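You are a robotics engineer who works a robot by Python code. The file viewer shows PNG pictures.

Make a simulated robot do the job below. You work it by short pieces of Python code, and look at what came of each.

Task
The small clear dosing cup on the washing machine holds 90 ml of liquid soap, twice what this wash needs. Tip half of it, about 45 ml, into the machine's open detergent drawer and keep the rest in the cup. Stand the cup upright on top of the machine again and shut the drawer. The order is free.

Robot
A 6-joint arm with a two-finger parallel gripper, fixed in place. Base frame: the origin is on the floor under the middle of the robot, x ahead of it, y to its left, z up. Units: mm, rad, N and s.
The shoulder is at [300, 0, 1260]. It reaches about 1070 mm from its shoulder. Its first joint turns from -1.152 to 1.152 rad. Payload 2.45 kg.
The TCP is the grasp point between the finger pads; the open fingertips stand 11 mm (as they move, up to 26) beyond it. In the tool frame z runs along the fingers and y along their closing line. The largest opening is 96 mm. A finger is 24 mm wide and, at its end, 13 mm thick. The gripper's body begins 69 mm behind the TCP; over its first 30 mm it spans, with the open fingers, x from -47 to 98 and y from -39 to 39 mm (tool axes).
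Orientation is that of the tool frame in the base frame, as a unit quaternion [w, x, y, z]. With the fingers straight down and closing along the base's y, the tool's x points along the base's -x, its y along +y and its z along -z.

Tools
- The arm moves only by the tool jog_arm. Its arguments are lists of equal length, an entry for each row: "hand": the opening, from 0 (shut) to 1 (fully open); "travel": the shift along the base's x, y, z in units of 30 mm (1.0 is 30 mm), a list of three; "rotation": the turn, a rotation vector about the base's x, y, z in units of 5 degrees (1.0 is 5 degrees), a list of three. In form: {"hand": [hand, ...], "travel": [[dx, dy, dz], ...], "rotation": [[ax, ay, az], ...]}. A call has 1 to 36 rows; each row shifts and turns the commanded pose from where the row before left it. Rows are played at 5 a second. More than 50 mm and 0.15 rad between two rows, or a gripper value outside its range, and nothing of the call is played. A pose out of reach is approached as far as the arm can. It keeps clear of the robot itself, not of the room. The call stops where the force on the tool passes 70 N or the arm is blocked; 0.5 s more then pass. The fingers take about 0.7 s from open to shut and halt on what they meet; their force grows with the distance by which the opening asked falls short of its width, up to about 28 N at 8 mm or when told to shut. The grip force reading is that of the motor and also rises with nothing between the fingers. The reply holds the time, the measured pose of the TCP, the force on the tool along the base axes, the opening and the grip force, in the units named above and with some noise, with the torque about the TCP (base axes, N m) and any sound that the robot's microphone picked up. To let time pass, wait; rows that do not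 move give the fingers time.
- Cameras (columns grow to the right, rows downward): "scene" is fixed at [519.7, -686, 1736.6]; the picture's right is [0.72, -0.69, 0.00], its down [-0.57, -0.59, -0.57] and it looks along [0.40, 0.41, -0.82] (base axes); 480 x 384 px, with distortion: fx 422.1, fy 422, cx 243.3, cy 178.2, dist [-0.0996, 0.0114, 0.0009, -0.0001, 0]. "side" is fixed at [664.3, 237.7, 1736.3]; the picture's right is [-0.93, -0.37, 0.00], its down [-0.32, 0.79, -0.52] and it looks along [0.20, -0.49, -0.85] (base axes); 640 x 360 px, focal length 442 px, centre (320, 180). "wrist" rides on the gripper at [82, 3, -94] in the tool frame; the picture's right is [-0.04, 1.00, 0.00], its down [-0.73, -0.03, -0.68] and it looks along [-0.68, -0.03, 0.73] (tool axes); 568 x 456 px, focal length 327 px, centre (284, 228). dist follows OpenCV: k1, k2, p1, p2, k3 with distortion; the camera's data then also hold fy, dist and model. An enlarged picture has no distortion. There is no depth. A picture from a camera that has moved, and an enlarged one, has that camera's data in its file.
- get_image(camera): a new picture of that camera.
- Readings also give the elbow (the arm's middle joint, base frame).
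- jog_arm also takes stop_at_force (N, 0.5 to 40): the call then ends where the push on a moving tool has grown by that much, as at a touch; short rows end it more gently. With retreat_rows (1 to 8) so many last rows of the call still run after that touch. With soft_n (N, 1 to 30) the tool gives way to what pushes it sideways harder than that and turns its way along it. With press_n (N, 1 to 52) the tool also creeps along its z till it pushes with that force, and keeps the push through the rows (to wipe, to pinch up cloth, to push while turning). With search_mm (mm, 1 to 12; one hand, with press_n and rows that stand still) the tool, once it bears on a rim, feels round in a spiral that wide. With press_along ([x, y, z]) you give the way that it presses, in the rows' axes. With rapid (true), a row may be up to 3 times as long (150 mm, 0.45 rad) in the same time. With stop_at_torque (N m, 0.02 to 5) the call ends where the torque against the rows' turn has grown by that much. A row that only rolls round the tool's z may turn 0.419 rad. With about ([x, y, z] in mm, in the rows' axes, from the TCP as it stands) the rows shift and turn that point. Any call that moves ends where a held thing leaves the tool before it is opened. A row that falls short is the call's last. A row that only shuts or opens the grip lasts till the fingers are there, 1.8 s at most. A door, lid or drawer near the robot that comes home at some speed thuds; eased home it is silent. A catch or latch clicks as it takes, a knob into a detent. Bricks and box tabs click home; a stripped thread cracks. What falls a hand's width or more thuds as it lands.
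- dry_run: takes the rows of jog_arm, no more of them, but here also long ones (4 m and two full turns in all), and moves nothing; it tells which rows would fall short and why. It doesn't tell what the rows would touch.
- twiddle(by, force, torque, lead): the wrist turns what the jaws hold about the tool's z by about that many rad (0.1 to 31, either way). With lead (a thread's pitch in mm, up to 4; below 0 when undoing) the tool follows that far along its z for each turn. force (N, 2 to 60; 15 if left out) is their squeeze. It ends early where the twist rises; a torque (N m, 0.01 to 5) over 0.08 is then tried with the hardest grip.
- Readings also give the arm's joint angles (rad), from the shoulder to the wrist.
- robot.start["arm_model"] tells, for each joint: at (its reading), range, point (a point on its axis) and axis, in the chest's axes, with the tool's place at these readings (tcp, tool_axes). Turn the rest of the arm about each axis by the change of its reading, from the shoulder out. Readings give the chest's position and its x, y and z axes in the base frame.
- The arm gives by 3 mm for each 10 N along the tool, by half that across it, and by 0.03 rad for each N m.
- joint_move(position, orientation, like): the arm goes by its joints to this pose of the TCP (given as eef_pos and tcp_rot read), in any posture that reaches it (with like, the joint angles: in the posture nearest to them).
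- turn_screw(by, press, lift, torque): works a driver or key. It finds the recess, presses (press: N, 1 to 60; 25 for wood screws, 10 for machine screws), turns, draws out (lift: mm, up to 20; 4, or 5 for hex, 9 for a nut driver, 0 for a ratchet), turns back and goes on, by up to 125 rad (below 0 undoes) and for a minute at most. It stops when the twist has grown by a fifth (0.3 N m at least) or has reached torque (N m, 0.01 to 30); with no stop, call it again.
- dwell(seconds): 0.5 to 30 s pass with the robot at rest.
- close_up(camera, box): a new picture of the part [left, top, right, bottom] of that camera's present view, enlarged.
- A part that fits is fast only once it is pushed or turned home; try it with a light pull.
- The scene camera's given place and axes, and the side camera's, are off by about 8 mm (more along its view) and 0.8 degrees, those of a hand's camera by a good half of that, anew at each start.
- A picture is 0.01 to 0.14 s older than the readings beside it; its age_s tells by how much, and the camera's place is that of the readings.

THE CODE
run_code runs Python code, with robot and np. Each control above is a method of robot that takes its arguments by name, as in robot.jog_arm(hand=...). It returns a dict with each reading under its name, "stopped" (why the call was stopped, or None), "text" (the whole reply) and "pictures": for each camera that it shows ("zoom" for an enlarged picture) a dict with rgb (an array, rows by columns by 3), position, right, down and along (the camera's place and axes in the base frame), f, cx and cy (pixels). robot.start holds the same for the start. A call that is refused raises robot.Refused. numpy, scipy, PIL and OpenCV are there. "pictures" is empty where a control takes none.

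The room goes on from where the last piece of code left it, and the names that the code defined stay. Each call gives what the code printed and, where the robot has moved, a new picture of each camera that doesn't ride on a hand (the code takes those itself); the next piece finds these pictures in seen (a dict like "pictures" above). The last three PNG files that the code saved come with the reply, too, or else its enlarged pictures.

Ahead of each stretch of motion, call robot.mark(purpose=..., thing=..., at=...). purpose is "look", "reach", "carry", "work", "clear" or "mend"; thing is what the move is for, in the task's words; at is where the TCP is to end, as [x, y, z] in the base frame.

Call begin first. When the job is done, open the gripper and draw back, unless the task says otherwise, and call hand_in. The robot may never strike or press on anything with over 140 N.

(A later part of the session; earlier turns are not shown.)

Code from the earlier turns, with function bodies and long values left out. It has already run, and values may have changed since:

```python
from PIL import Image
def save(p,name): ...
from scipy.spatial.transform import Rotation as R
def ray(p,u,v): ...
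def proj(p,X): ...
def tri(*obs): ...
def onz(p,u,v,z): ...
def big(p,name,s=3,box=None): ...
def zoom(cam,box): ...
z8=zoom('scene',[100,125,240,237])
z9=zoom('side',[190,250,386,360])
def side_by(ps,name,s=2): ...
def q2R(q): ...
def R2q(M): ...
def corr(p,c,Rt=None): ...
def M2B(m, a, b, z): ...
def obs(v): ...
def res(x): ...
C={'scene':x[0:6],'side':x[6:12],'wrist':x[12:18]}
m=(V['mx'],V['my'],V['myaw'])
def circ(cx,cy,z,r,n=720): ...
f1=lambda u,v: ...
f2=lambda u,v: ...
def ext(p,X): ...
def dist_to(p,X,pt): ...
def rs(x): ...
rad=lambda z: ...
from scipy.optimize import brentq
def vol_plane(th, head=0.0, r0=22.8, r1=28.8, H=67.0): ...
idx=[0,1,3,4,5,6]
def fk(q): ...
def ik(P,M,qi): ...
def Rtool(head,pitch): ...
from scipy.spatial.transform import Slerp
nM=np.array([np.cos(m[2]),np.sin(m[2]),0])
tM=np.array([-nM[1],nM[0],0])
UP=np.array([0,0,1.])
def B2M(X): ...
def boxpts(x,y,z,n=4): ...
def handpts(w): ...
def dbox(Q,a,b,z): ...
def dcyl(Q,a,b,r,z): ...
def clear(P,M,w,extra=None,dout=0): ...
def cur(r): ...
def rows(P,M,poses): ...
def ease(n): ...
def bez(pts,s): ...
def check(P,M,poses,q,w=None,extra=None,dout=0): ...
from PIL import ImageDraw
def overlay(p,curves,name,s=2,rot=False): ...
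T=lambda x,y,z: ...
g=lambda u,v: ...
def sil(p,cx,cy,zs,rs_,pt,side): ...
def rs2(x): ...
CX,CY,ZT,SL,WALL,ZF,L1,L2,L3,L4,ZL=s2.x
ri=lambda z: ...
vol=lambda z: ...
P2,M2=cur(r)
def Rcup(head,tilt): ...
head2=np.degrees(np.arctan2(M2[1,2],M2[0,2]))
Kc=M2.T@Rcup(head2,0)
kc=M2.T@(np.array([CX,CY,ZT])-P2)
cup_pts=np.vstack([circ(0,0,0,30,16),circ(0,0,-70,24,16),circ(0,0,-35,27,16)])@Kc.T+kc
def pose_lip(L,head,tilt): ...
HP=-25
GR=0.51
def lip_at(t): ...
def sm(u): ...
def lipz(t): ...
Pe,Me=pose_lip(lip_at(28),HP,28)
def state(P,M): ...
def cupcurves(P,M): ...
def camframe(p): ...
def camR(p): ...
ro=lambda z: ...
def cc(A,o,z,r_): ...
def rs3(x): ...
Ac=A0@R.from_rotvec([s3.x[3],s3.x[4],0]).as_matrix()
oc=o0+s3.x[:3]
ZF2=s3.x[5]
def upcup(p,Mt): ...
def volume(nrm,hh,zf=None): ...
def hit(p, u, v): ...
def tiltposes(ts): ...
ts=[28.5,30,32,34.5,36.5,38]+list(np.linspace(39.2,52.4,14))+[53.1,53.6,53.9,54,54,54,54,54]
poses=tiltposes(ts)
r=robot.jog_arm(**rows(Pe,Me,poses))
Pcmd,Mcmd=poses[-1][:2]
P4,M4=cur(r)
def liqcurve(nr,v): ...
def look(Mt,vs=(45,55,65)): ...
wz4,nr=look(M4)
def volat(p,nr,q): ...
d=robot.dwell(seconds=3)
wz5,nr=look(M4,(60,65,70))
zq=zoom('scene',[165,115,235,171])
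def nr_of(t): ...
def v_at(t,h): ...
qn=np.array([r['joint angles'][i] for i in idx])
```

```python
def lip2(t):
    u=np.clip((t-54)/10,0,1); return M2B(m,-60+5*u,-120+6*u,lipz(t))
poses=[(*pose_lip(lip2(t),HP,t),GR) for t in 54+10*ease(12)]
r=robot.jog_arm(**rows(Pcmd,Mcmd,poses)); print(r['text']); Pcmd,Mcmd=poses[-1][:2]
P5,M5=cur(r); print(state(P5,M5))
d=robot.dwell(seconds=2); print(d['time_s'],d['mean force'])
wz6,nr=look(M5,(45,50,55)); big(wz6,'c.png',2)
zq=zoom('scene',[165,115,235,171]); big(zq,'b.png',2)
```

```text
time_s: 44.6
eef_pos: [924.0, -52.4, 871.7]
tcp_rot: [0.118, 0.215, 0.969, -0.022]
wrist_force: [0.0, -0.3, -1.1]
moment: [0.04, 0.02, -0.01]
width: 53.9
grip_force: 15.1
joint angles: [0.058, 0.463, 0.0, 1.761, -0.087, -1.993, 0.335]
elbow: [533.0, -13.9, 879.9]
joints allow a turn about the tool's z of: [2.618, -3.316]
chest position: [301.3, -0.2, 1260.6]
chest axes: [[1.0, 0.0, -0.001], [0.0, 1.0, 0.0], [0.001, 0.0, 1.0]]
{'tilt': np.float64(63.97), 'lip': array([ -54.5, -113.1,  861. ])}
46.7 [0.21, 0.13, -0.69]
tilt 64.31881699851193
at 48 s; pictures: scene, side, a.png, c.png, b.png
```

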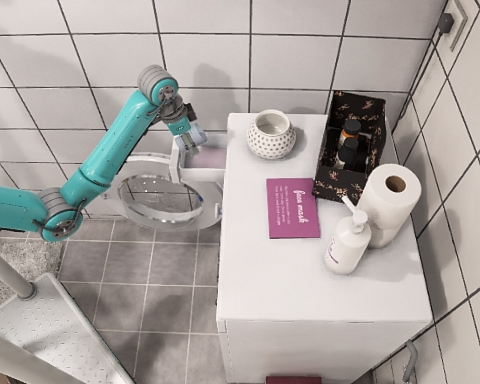

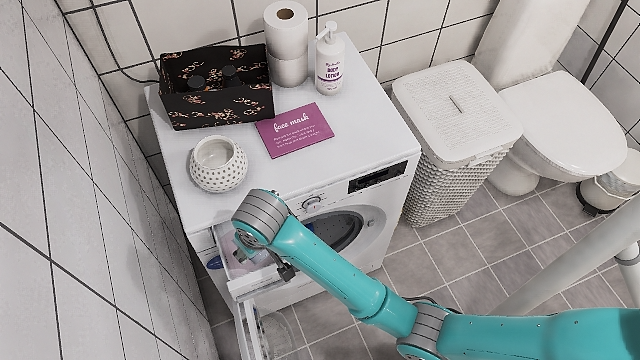

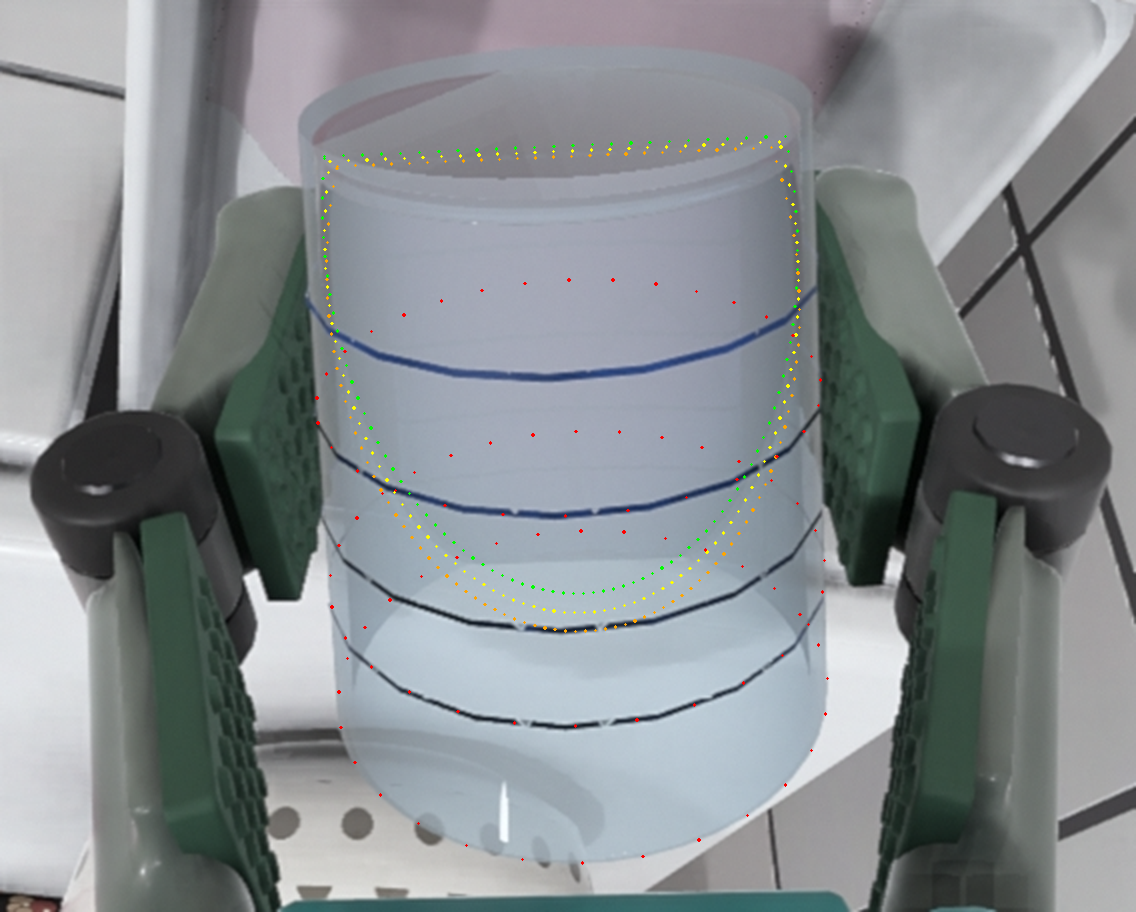

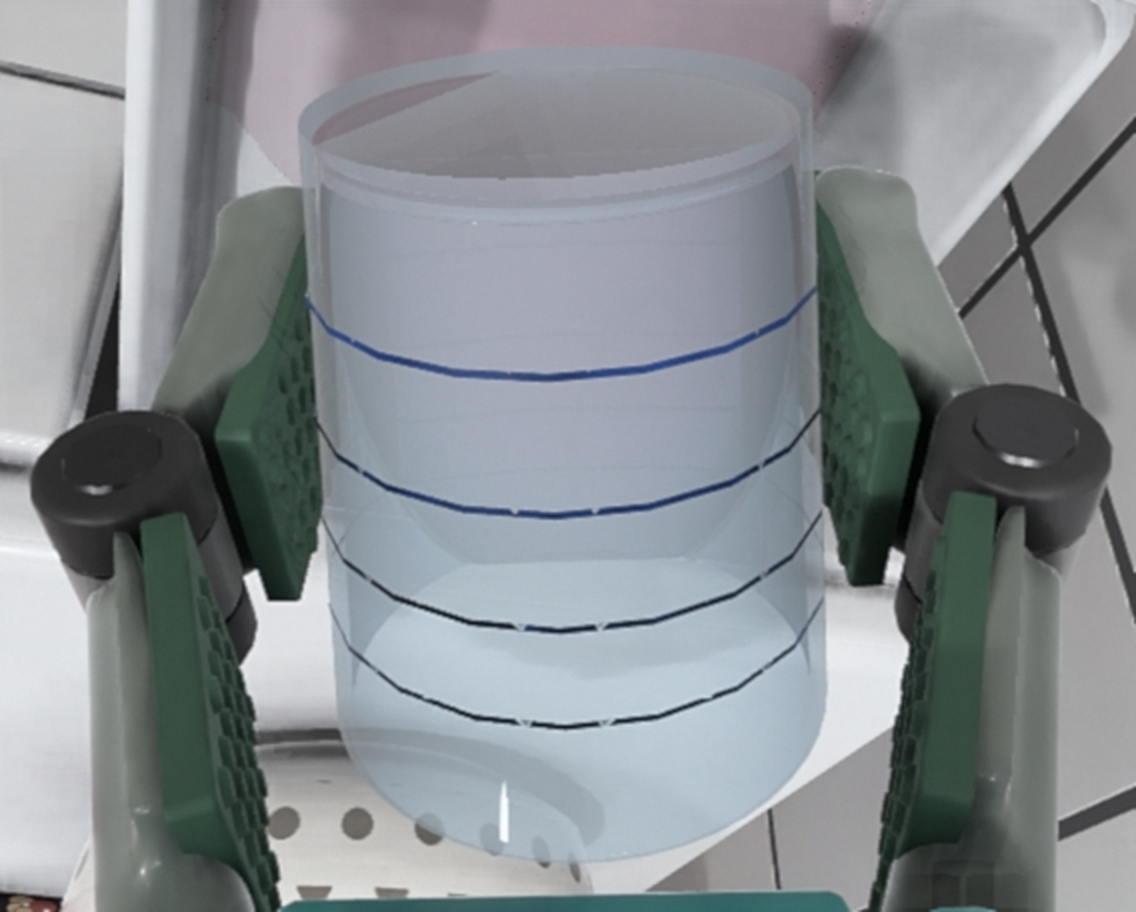

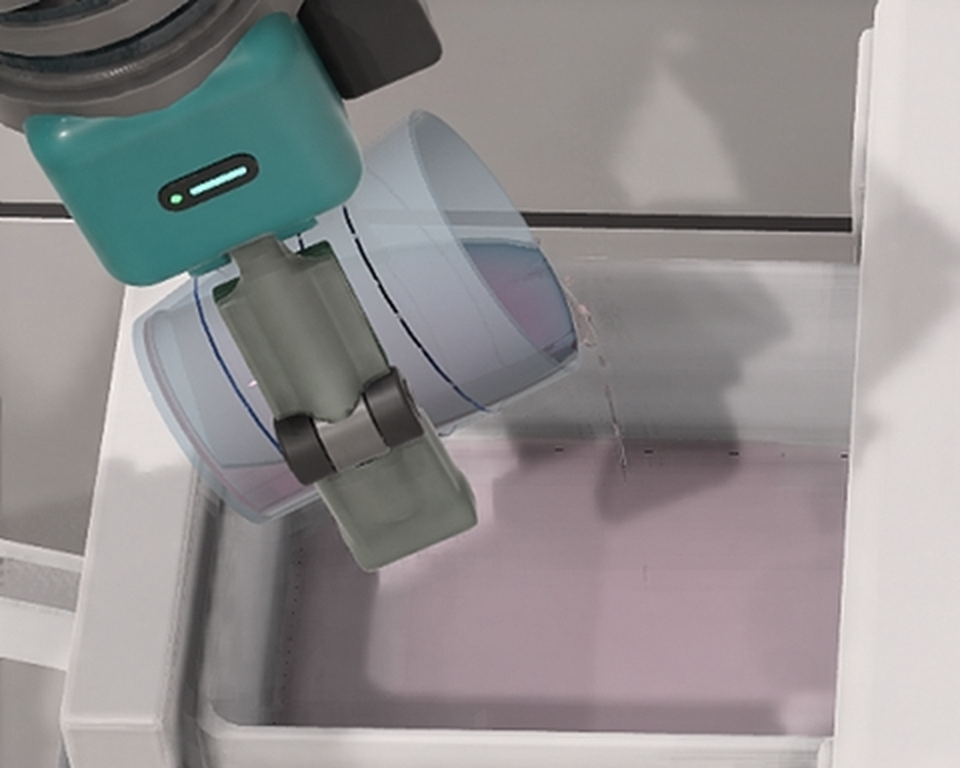

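```python
wz7=zoom('wrist',[130,105,440,353]); zq7=zoom('scene',[165,115,235,171]); d=robot.dwell(seconds=0.5); print(d['time_s'])
def enh(p,box,s=4):
    a=np.asarray(p['rgb']).astype(float)[box[1]:box[3],box[0]:box[2]]; lo_,hi_=np.percentile(a,[8,99],axis=(0,1)); a=np.clip((a-lo_)/(hi_-lo_),0,1)*255
    return Image.fromarray(a.astype(np.uint8)).resize((a.shape[1]*s,a.shape[0]*s),Image.BICUBIC)
def enh_ov(p,pp,box,curves,s=4):
    im=enh(p,box,s); dd=ImageDraw.Draw(im)
    for X,col in curves:
        for u,v in proj(pp,X):
            u=(u+.5-box[0])*s; v=(v+.5-box[1])*s; dd.ellipse([u-1.5,v-1.5,u+1.5,v+1.5],fill=col)
    return im
def stack(ims,name):
    o=Image.new('RGB',(max(i.width for i in ims),sum(i.height for i in ims))); y=0
    for i in ims: o.paste(i,(0,y)); y+=i.height
    o.save(name)
cv=[(liqcurve(nr,v)[0][::2],c) for v,c in zip((40,45,50,55),('cyan','lime','yellow','orange'))]
stack([enh_ov(p,camframe(p),(160,190,410,320),cv) for p in(wz6,wz7)],'a.png')
def toW(X,P,M): return ((X-oc)@Ac)@(M@Kc).T+P+M@kc
cs=corr(zq7,C['scene'])
cvs=[(toW(X,Pcmd,Mcmd),c) for X,c in cv]+[(toW(cc(Ac,oc,z,ro(z))[::16],Pcmd,Mcmd),'red') for z in(ZT,848.9)]
stack([enh_ov(p,cs,(55,100,310,270),cvs) for p in(zq,zq7)],'b.png')
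```

```text
52.9
at 53 s; pictures: scene, side, a.png, b.png
```

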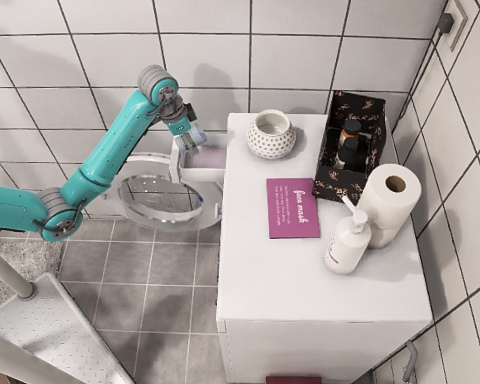

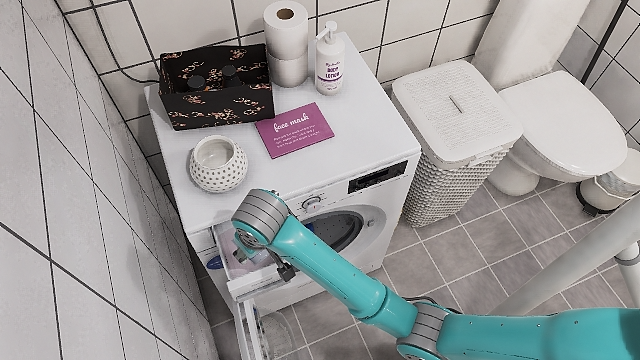

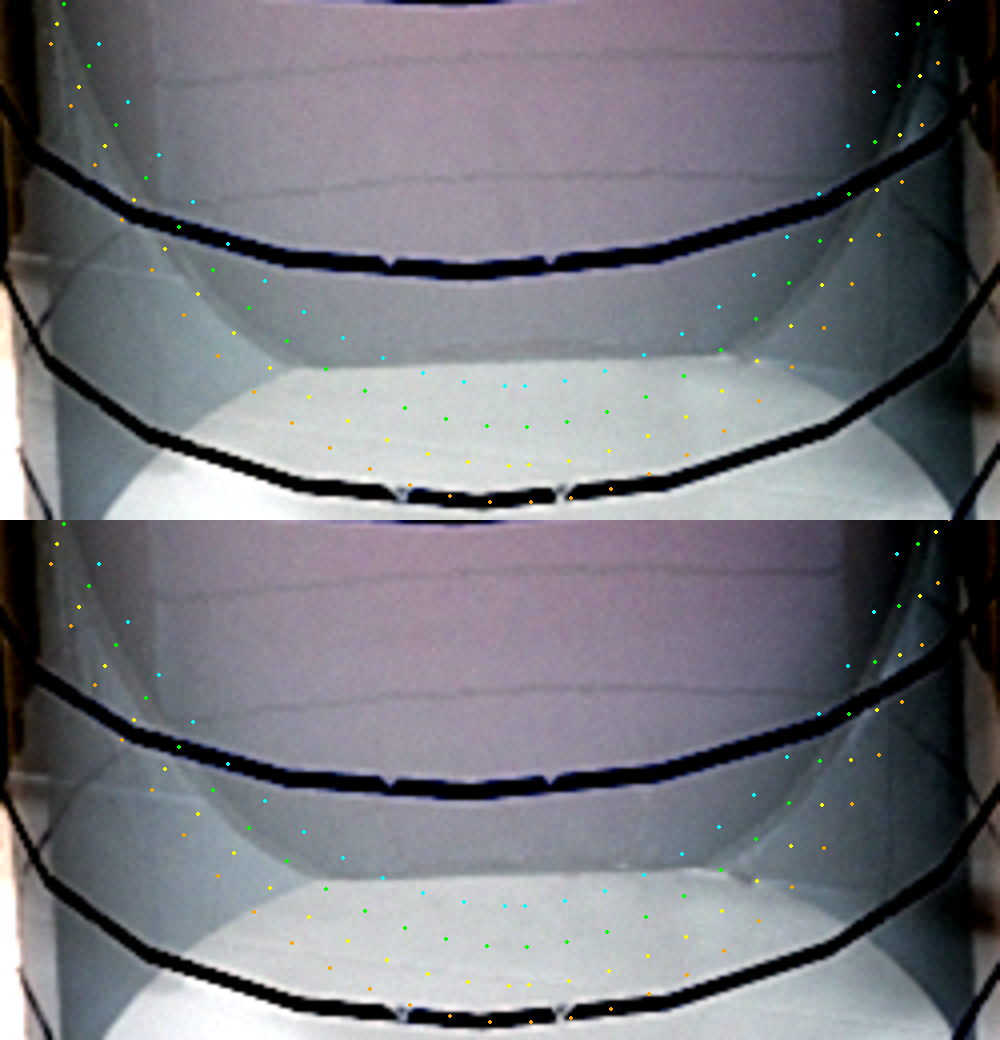

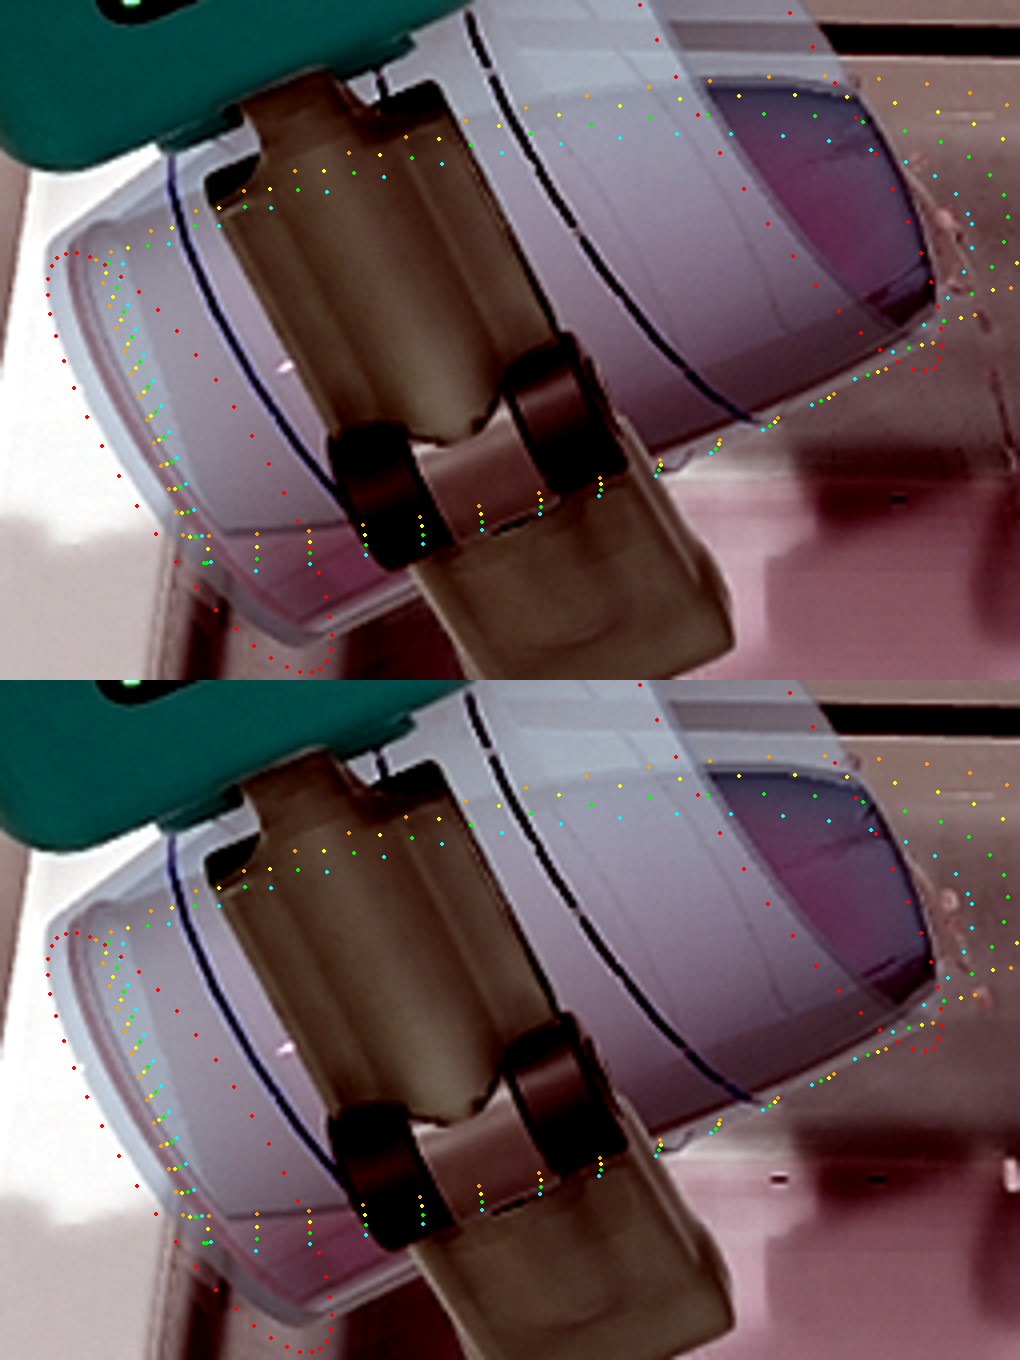

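```python
def lip3(t): return M2B(m,-55,-114,lipz(t))
poses=[(*pose_lip(lip3(t),HP,t),GR) for t in 64-36*ease(10)]
r=robot.jog_arm(**rows(Pcmd,Mcmd,poses)); print(r['text']); Pcmd,Mcmd=poses[-1][:2]
P6,M6=cur(r); print(state(P6,M6))
d=robot.dwell(seconds=3); print(d['time_s'],d['mean force'])
wz8,nr=look(M6,(40,45,50)); big(wz8,'c.png',2)
zq=zoom('scene',[165,115,235,171]); big(zq,'b.png',2)
```

```text
time_s: 59.1
eef_pos: [925.8, -54.5, 875.4]
tcp_rot: [0.412, 0.197, 0.885, -0.088]
wrist_force: [0.1, -0.3, -0.1]
moment: [-0.01, -0.03, 0.01]
width: 53.9
grip_force: 14.5
joint angles: [-0.035, 0.183, 0.0, 1.986, -0.354, -1.368, 0.394]
elbow: [419.2, 4.0, 830.0]
joints allow a turn about the tool's z of: [2.618, -3.316]
chest position: [301.2, -0.1, 1260.6]
chest axes: [[1.0, 0.0, -0.0009], [0.0, 1.0, -0.0001], [0.0009, 0.0001, 1.0]]
{'tilt': np.float64(27.91), 'lip': array([ -54.1, -114.4,  894.1])}
62.1 [-0.1, -0.07, -0.59]
tilt 28.40021410311857
at 62 s; pictures: scene, side, a.png, c.png, b.png
```

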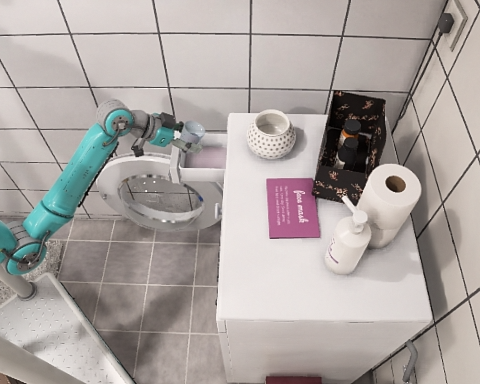

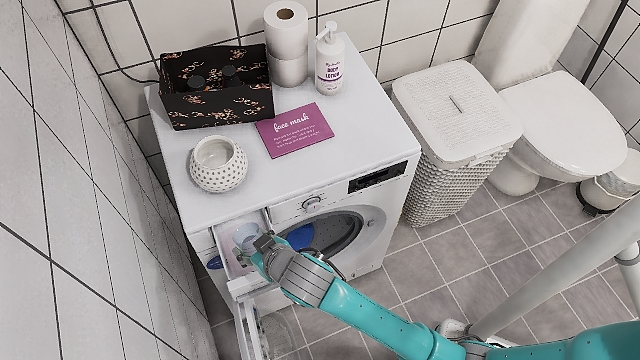

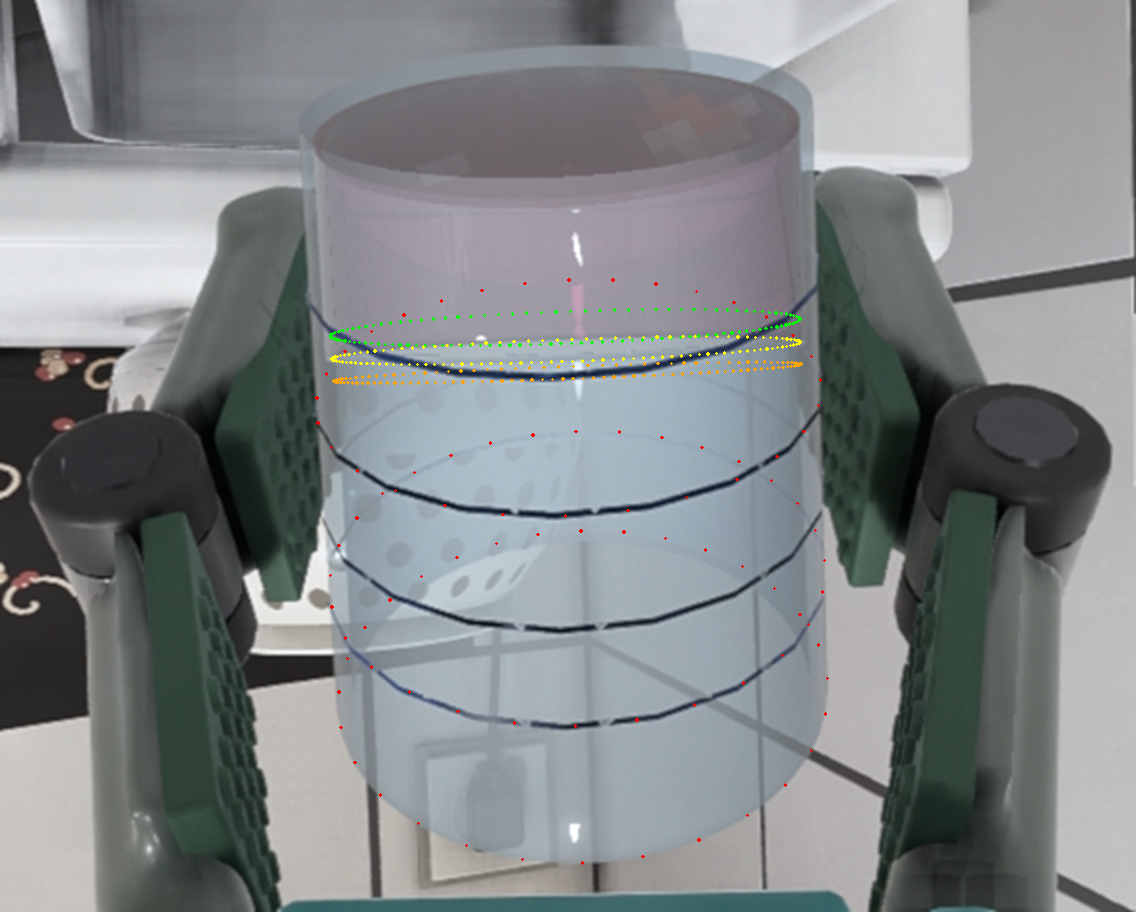

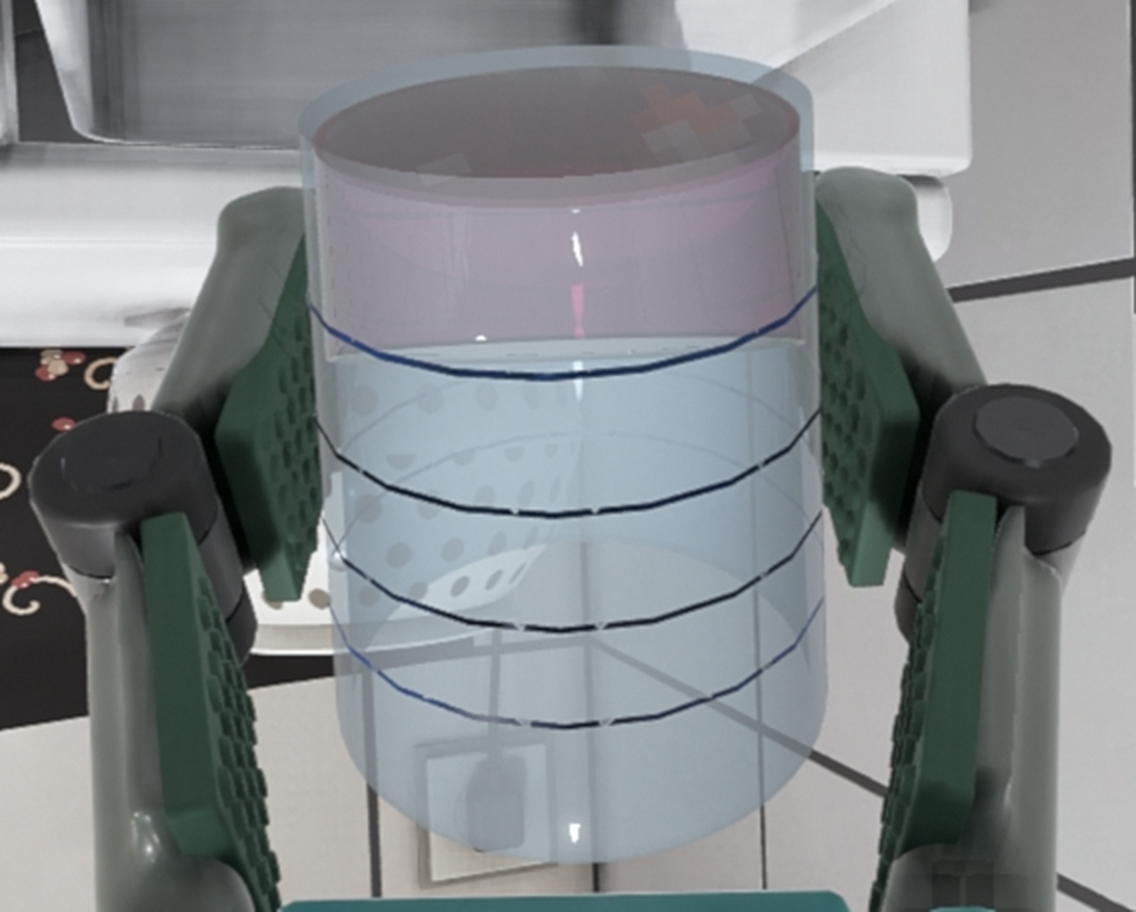

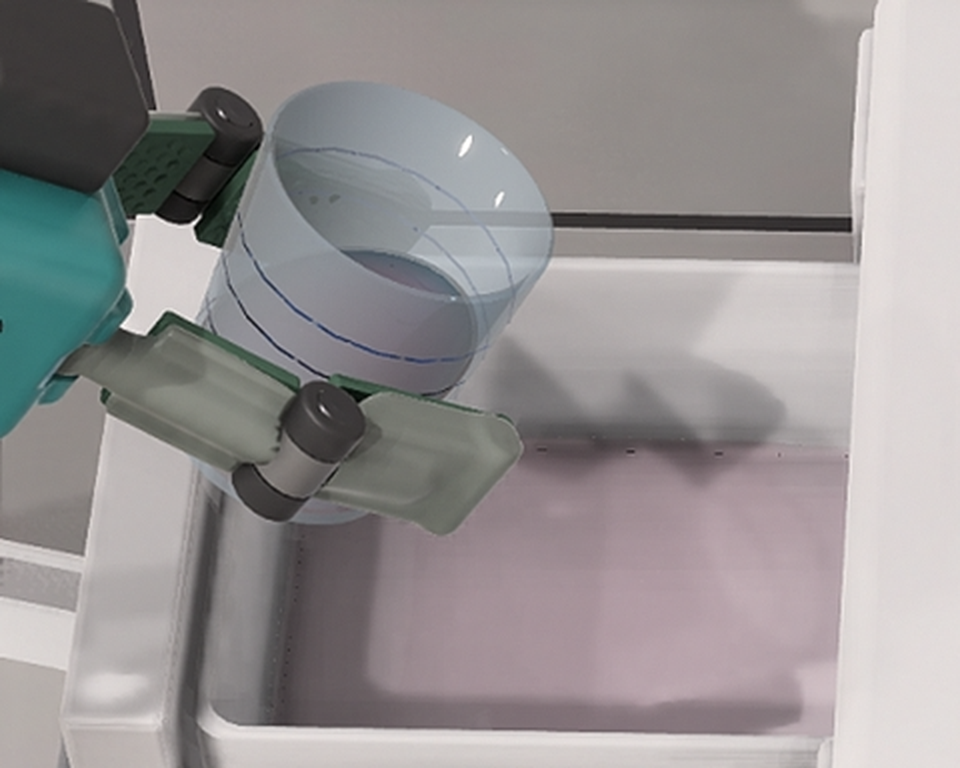

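```python
Pset=P2+7*nM-8*tM; Pa=Pset+UP*3
ctrl=[Pcmd,M2B(m,-100,-155,945),M2B(m,-65,-300,945),Pa+UP*55-nM*8,Pa]
N=24
poses=[(bez(ctrl,s),Rcup(HP+(head2-HP)*s,28*(1-sm((i+1)/N/0.55)))@Kc.T,GR) for i,s in enumerate(ease(N))]
qn=np.array([r['joint angles'][i] for i in idx]); check(Pcmd,Mcmd,poses,qn,54,cup_pts)
robot.mark(purpose='carry',thing='dosing cup back to the top of the machine',at=[float(v) for v in Pset])
r=robot.jog_arm(**rows(Pcmd,Mcmd,poses)); Pcmd,Mcmd=poses[-1][:2]; print(r['text']); print(state(*cur(r)),Pcmd)
poses=[(Pa-UP*k,Mcmd,GR) for k in(1,2,3,4,5)]
r=robot.jog_arm(**rows(Pcmd,Mcmd,poses),stop_at_force=2.0); print(r['text'])
d=robot.dwell(seconds=1); print(d['text'])
P7,M7=cur(d)
big(robot.get_image(camera='wrist')['pictures']['wrist'],'a.png',2)
big(zoom('side',[275,130,381,200]),'b.png',2)
```

```text
[ -97. -128.  876.] step 1 0.008 [-0.04  0.18  1.98 -0.37 -1.36  0.4 ] {'mach': 61, 'drawer': 11}
[ -97. -129.  880.] step 4 0.022 [-0.04  0.18  1.99 -0.38 -1.35  0.41] {'mach': 62, 'drawer': 15}
[ -97. -132.  885.] step 6 0.034 [-0.04  0.16  2.01 -0.4  -1.32  0.41] {'mach': 65, 'drawer': 21}
[ -97. -137.  892.] step 9 0.043 [-0.04  0.15  2.03 -0.42 -1.28  0.42] {'mach': 68, 'drawer': 28}
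[ -96. -145.  900.] step 11 0.050 [-0.04  0.12  2.05 -0.44 -1.24  0.43] {'drawer': 36}
[ -94. -156.  908.] step 14 0.054 [-0.03  0.1   2.08 -0.46 -1.19  0.43] {'drawer': 42}
[ -90. -170.  915.] step 16 0.056 [-0.01  0.07  2.1  -0.48 -1.13  0.44] {'drawer': 42}
[ -85. -186.  922.] step 19 0.055 [ 0.02  0.04  2.12 -0.49 -1.07  0.43] {'drawer': 41}
[ -78. -205.  928.] step 21 0.052 [ 0.06  0.02  2.14 -0.49 -1.01  0.43] {'drawer': 40}
[ -68. -226.  932.] step 23 0.046 [ 0.1  -0.01  2.15 -0.48 -0.94  0.42] {'mach': 66, 'drawer': 50}
[ -57. -246.  935.] step 24 0.038 [ 0.16 -0.02  2.16 -0.45 -0.88  0.4 ] {'mach': 61, 'drawer': 65, 'cup': 50}
[ -45. -266.  935.] step 24 0.027 [ 0.21 -0.03  2.15 -0.42 -0.83  0.37] {'mach': 57, 'cup': 28}
[ -31. -285.  935.] step 23 0.016 [ 0.26 -0.03  2.14 -0.38 -0.8   0.33] {'mach': 53, 'cup': 6}
[ -17. -301.  932.] step 21 0.011 [ 0.31 -0.02  2.12 -0.33 -0.78  0.3 ] {'mach': 50, 'cup': 0}
[  -4. -314.  928.] step 19 0.011 [ 0.35 -0.01  2.1  -0.3  -0.76  0.27] {'mach': 46, 'knob': 69, 'cup': 0}
[   8. -324.  923.] step 17 0.010 [ 0.38 -0.    2.08 -0.27 -0.74  0.25] {'mach': 41, 'knob': 58, 'cup': 0}
[  19. -332.  917.] step 14 0.010 [ 0.4   0.01  2.05 -0.26 -0.72  0.24] {'mach': 35, 'knob': 48, 'cup': 0}
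[  27. -337.  911.] step 12 0.009 [ 0.42  0.02  2.02 -0.26 -0.7   0.24] {'mach': 29, 'knob': 39, 'cup': 0}
[  33. -340.  904.] step 9 0.008 [ 0.42  0.02  2.   -0.26 -0.69  0.25] {'mach': 22, 'knob': 32, 'cup': 0}
[  37. -342.  898.] step 8 0.006 [ 0.43  0.02  1.98 -0.27 -0.67  0.26] {'mach': 16, 'knob': 28, 'cup': 0}
[  39. -343.  892.] step 6 0.005 [ 0.43  0.03  1.96 -0.28 -0.66  0.27] {'mach': 10, 'knob': 25, 'cup': 0}
[  41. -343.  888.] step 4 0.004 [ 0.43  0.02  1.95 -0.29 -0.65  0.28] {'mach': 6, 'knob': 23, 'cup': 0}
[  41. -343.  885.] step 3 0.002 [ 0.43  0.02  1.95 -0.3  -0.64  0.29] {'mach': 3, 'knob': 22, 'cup': 0}
[  41. -343.  884.] step 1 0.001 [ 0.43  0.02  1.95 -0.3  -0.64  0.29] {'mach': 2, 'knob': 22, 'cup': 0}
time_s: 67.2
eef_pos: [869.0, -304.4, 884.0]
tcp_rot: [0.599, 0.233, 0.742, -0.188]
wrist_force: [-0.6, 0.0, -1.1]
moment: [-0.03, 0.0, 0.0]
width: 53.9
grip_force: 14.6
joint angles: [0.433, 0.021, 0.0, 1.948, -0.29, -0.632, 0.274]
elbow: [345.7, -18.3, 815.6]
joints allow a turn about the tool's z of: [2.618, -3.316]
chest position: [301.2, -0.3, 1260.7]
chest axes: [[1.0, 0.0, -0.0009], [0.0, 1.0, 0.0001], [0.0009, -0.0001, 1.0]]
{'tilt': np.float64(0.22), 'lip': array([  70.8, -340.8,  921.1])} [ 869.869 -303.805  884.3  ]
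time_s: 69.0
eef_pos: [868.6, -304.4, 881.4]
tcp_rot: [0.6, 0.233, 0.742, -0.188]
wrist_force: [0.4, -0.3, 0.6]
moment: [0.03, 0.03, -0.03]
width: 53.9
grip_force: 14.5
joint angles: [0.435, 0.021, 0.0, 1.941, -0.29, -0.625, 0.276]
elbow: [346.4, -22.3, 814.4]
joints allow a turn about the tool's z of: [2.618, -3.316]
chest position: [301.2, -0.3, 1260.7]
chest axes: [[1.0, 0.0, -0.0009], [0.0, 1.0, 0.0001], [0.0009, -0.0001, 1.0]]
stopped in row 5: the force on the tool changed by as much as was asked; the commanded pose now lies on the row's line, as far along as the tool got
time_s: 70.0
eef_pos: [868.6, -304.5, 881.5]
tcp_rot: [0.599, 0.234, 0.743, -0.188]
wrist_force: [0.5, 0.8, 0.3]
mean force: [0.03, 0.06, -0.78]
moment: [0.02, 0.02, 0.02]
width: 53.9
grip_force: 15.2
joint angles: [0.435, 0.021, 0.0, 1.941, -0.29, -0.625, 0.276]
elbow: [346.4, -22.3, 814.4]
chest position: [301.2, -0.3, 1260.7]
chest axes: [[1.0, 0.0, -0.0009], [0.0, 1.0, 0.0001], [0.0009, -0.0001, 1.0]]
at 70 s; pictures: scene, side, a.png, b.png
```

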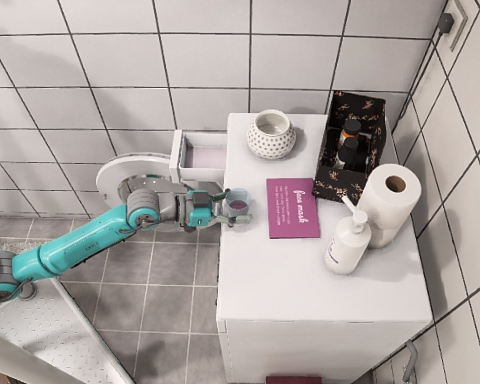

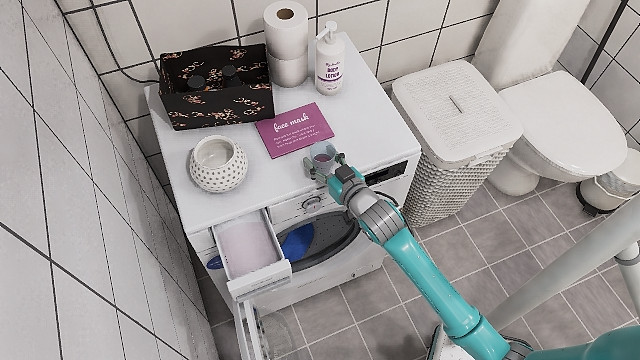

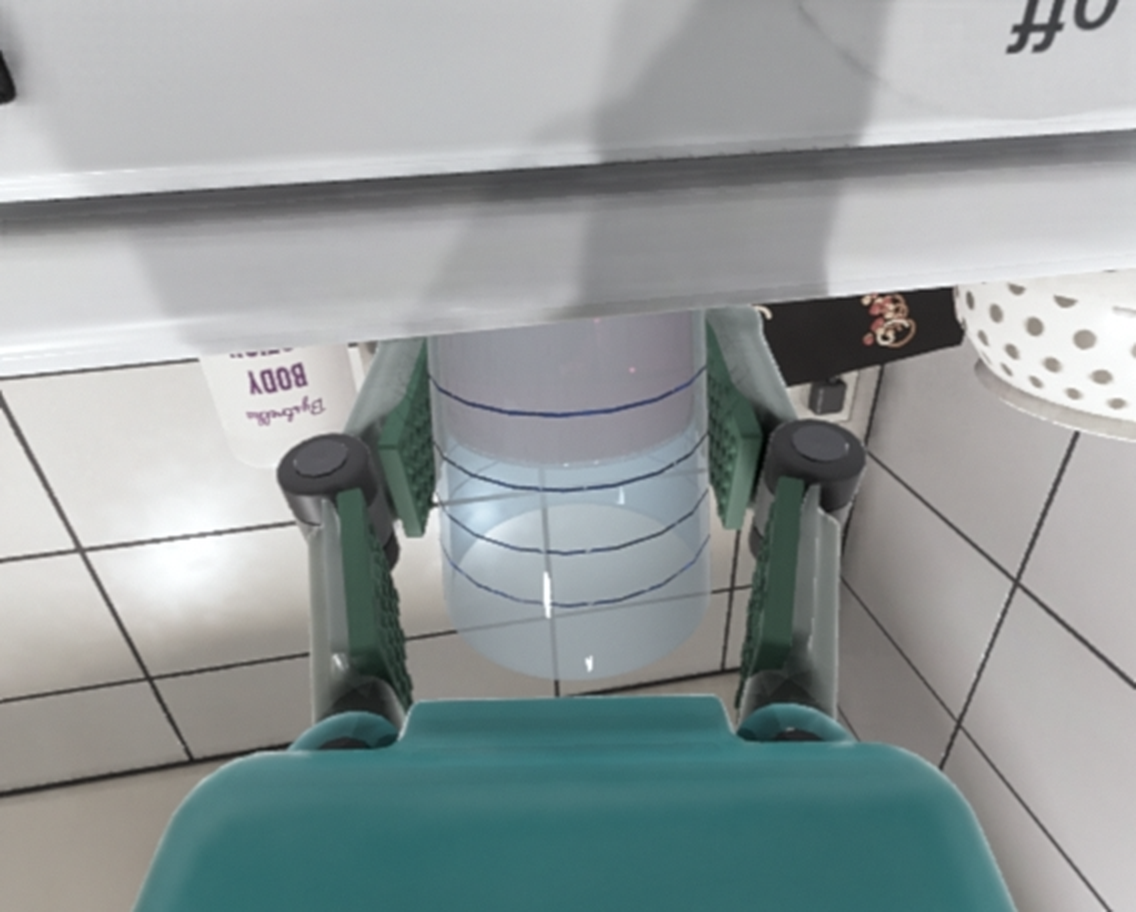

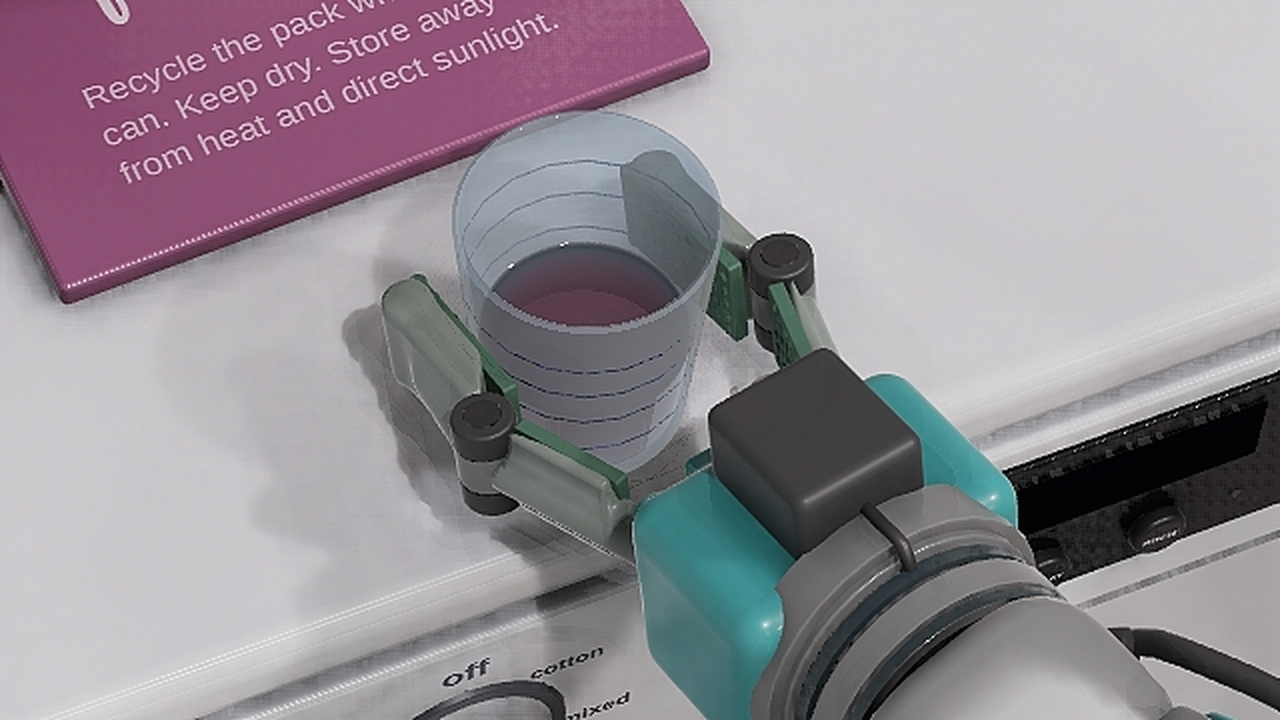

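```python
print('door top',B2M(tri((corr(z8,C['scene']),200,104),(corr(z9,C['side']),180,250))[0]))
cupM=B2M(P7+M7@kc); print(cupM)
Pc0=np.array([868.8,-304.3,881.4]); Mc0=Mcmd
HD,PD=-38,40; Md=Rtool(HD,PD)
tipc=np.array([[-12,y,26.] for y in(-13,13)])@Md.T; lead=(tipc@nM).max(); print(lead,tipc)
Pd=M2B(m,-152.4-lead-12,-120,808-tipc[0,2])
Pr=Pc0-UP*0.7
rel=[(Pr,Mc0,0.56),(Pr,Mc0,0.7),(Pr,Mc0,0.85),(Pr,Mc0,0.9)]
ctrl=[Pr,Pr-170*Mc0[:,2],M2B(m,-150,-320,900),M2B(m,-255,-130,840),Pd]
N=26; sl=Slerp([0,1],R.from_matrix([Mc0,Md]))
poses=rel+[(bez(ctrl,s),sl(sm((s-0.08)/0.8)).as_matrix(),0.9*(1-sm((s-0.2)/0.45))) for s in ease(N)]
qn=np.array([r['joint angles'][i] for i in idx]); qq=check(Pc0,Mc0,poses,qn)
push=[(Pd+nM*k,Md,0) for k in(40,80,120,164)]
print(robot.dry_run(**rows(Pc0,Mc0,poses+push))['text']); check(Pd,Md,push,qq,dout=200);
```

```text
door top [-212.737  -58.864  720.797]
[  42.164 -346.327  918.517]
29.030057022462195 [[ 13.77  -27.255  -7.52 ]
 [ 29.777  -6.767  -7.52 ]]
[  41. -344.  881.] step 1 0.000 [ 0.43  0.02  1.94 -0.3  -0.63  0.29] {'mach': 14, 'knob': 23, 'cup': 0}
[  41. -344.  881.] step 0 0.000 [ 0.43  0.02  1.94 -0.3  -0.63  0.29] {'mach': 14, 'knob': 23, 'cup': 2}
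[  41. -344.  881.] step 0 0.000 [ 0.43  0.02  1.94 -0.3  -0.63  0.29] {'mach': 14, 'knob': 23, 'cup': 9}
[  41. -344.  881.] step 0 0.000 [ 0.43  0.02  1.94 -0.3  -0.63  0.29] {'mach': 14, 'knob': 23, 'cup': 11}
[  38. -345.  881.] step 2 0.000 [ 0.43  0.02  1.95 -0.31 -0.63  0.29] {'mach': 15, 'knob': 25, 'cup': 11}
[  31. -346.  883.] step 7 0.000 [ 0.43  0.    1.97 -0.31 -0.64  0.29] {'mach': 16, 'knob': 31, 'cup': 11}
[  20. -347.  885.] step 11 0.000 [ 0.42 -0.02  2.   -0.31 -0.65  0.3 ] {'mach': 19, 'knob': 42, 'cup': 11}
[   6. -349.  888.] step 15 0.000 [ 0.41 -0.05  2.04 -0.32 -0.66  0.31] {'mach': 21, 'knob': 56, 'cup': 11}
[ -11. -351.  891.] step 17 0.000 [ 0.4  -0.08  2.08 -0.34 -0.67  0.32] {'mach': 25, 'knob': 59, 'cup': 16}
[ -30. -351.  894.] step 19 0.004 [ 0.38 -0.12  2.13 -0.36 -0.69  0.34] {'mach': 27, 'knob': 62, 'cup': 26}
[ -50. -349.  896.] step 20 0.012 [ 0.35 -0.15  2.17 -0.39 -0.72  0.37] {'mach': 34, 'knob': 64, 'cup': 40}
[ -70. -345.  898.] step 21 0.021 [ 0.31 -0.18  2.21 -0.43 -0.77  0.4 ] {'mach': 49, 'knob': 70, 'cup': 55}
[ -90. -338.  898.] step 21 0.030 [ 0.27 -0.21  2.25 -0.47 -0.83  0.44] {'mach': 66}
[-109. -327.  896.] step 22 0.039 [ 0.2  -0.22  2.28 -0.51 -0.91  0.48] {}
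[-127. -313.  893.] step 23 0.047 [ 0.14 -0.22  2.3  -0.55 -1.    0.52] {}
[-144. -295.  889.] step 25 0.052 [ 0.06 -0.21  2.31 -0.59 -1.09  0.56] {}
[-160. -275.  883.] step 26 0.055 [-0.01 -0.18  2.3  -0.62 -1.19  0.6 ] {'drawer': 69}
[-174. -253.  876.] step 27 0.054 [-0.08 -0.15  2.28 -0.64 -1.28  0.64] {'drawer': 51}
[-187. -230.  868.] step 27 0.050 [-0.15 -0.12  2.25 -0.66 -1.36  0.67] {'drawer': 33}
[-197. -207.  859.] step 26 0.043 [-0.2  -0.08  2.21 -0.67 -1.43  0.7 ] {'drawer': 24}
[-204. -186.  851.] step 24 0.034 [-0.24 -0.04  2.17 -0.67 -1.47  0.73] {'drawer': 23}
[-209. -167.  844.] step 21 0.024 [-0.26 -0.01  2.12 -0.67 -1.49  0.76] {'drawer': 21}
[-211. -152.  837.] step 17 0.014 [-0.28  0.01  2.08 -0.68 -1.5   0.78] {'drawer': 20}
[-210. -140.  831.] step 13 0.005 [-0.3   0.03  2.05 -0.68 -1.5   0.8 ] {'drawer': 18}
[-208. -131.  826.] step 10 0.000 [-0.3   0.05  2.02 -0.68 -1.49  0.81] {'drawer': 16}
[-204. -126.  822.] step 8 0.000 [-0.3   0.06  1.99 -0.68 -1.48  0.82] {'drawer': 12}
[-200. -122.  819.] step 6 0.000 [-0.29  0.07  1.98 -0.68 -1.47  0.82] {'drawer': 8}
[-197. -121.  817.] step 4 0.000 [-0.29  0.07  1.96 -0.68 -1.46  0.82] {'drawer': 5}
[-194. -120.  816.] step 3 0.000 [-0.28  0.07  1.96 -0.68 -1.46  0.82] {'drawer': 2}
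[-193. -120.  816.] step 1 0.000 [-0.28  0.08  1.96 -0.68 -1.46  0.82] {'drawer': 1}
every row is in reach
[-153. -120.  816.] step 40 0.000 [-0.21  0.12  1.9  -0.64 -1.41  0.77] {}
[-113. -120.  816.] step 40 0.000 [-0.14  0.17  1.84 -0.6  -1.36  0.73] {}
[ -73. -120.  816.] step 40 0.000 [-0.08  0.22  1.77 -0.56 -1.31  0.69] {'mach': 44}
[ -29. -120.  816.] step 44 0.000 [-0.02  0.28  1.68 -0.53 -1.26  0.65] {'mach': 0, 'drawer': 37, 'vase': 64}
at 70 s; pictures: scene, side
```

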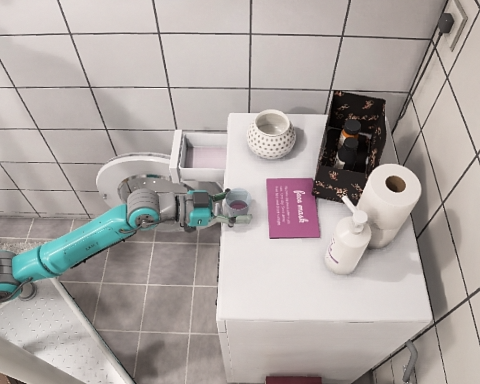

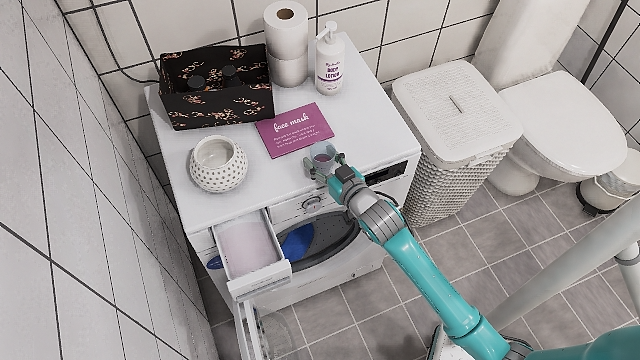

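```python
robot.mark(purpose='clear',thing='dosing cup',at=[float(v) for v in Pr])
r=robot.jog_arm(**rows(Pc0,Mc0,rel)); print(r['text'])
wz9=zoom('wrist',[130,105,440,353]); nr=upcup(wz9,cur(r)[1])
overlay(camframe(wz9),[(liqcurve(nr,v)[0],c) for v,c in zip((40,45,50),('lime','yellow','orange'))]+[(cc(Ac,oc,z,ro(z))[::24],'red') for z in(L2,L4,ZT)],'a.png')
assert r['width']>80
robot.mark(purpose='reach',thing='detergent drawer',at=[float(v) for v in Pd])
r=robot.jog_arm(**rows(Pr,Mc0,poses[4:])); print(r['text']); Pcmd,Mcmd=Pd,Md
print(B2M(cur(r)[0]),B2M(Pd))
big(robot.get_image(camera='wrist')['pictures']['wrist'],'b.png',2)
big(zoom('scene',[130,110,270,222]),'c.png',2)
```

```text
time_s: 71.4
eef_pos: [868.7, -303.9, 881.1]
tcp_rot: [0.599, 0.233, 0.743, -0.188]
wrist_force: [-0.5, 0.5, 0.1]
mean force: [-0.04, 0.11, -0.13]
moment: [-0.02, 0.0, 0.04]
width: 86.0
grip_force: 0.0
joint angles: [0.435, 0.019, 0.0, 1.943, -0.29, -0.627, 0.274]
elbow: [346.4, -22.3, 814.4]
joints allow a turn about the tool's z of: [2.618, -3.316]
chest position: [301.2, -0.3, 1260.7]
chest axes: [[1.0, 0.0, -0.0008], [0.0, 1.0, 0.0001], [0.0008, -0.0001, 1.0]]
time_s: 76.9
eef_pos: [862.9, 20.1, 816.1]
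tcp_rot: [0.403, 0.293, 0.856, -0.137]
wrist_force: [0.1, -0.7, -0.4]
moment: [0.04, -0.04, 0.01]
width: 0.0
grip_force: 19.4
joint angles: [-0.281, 0.072, 0.0, 1.957, -0.675, -1.443, 0.82]
elbow: [366.5, 17.5, 817.7]
joints allow a turn about the tool's z of: [2.094, -3.84]
chest position: [301.2, -0.1, 1260.7]
chest axes: [[1.0, 0.0, -0.0009], [0.0, 1.0, -0.0001], [0.0009, 0.0001, 1.0]]
[-193.233 -119.547  816.1  ] [-193.43 -120.    815.52]
at 77 s; pictures: scene, side, a.png, b.png, c.png
```

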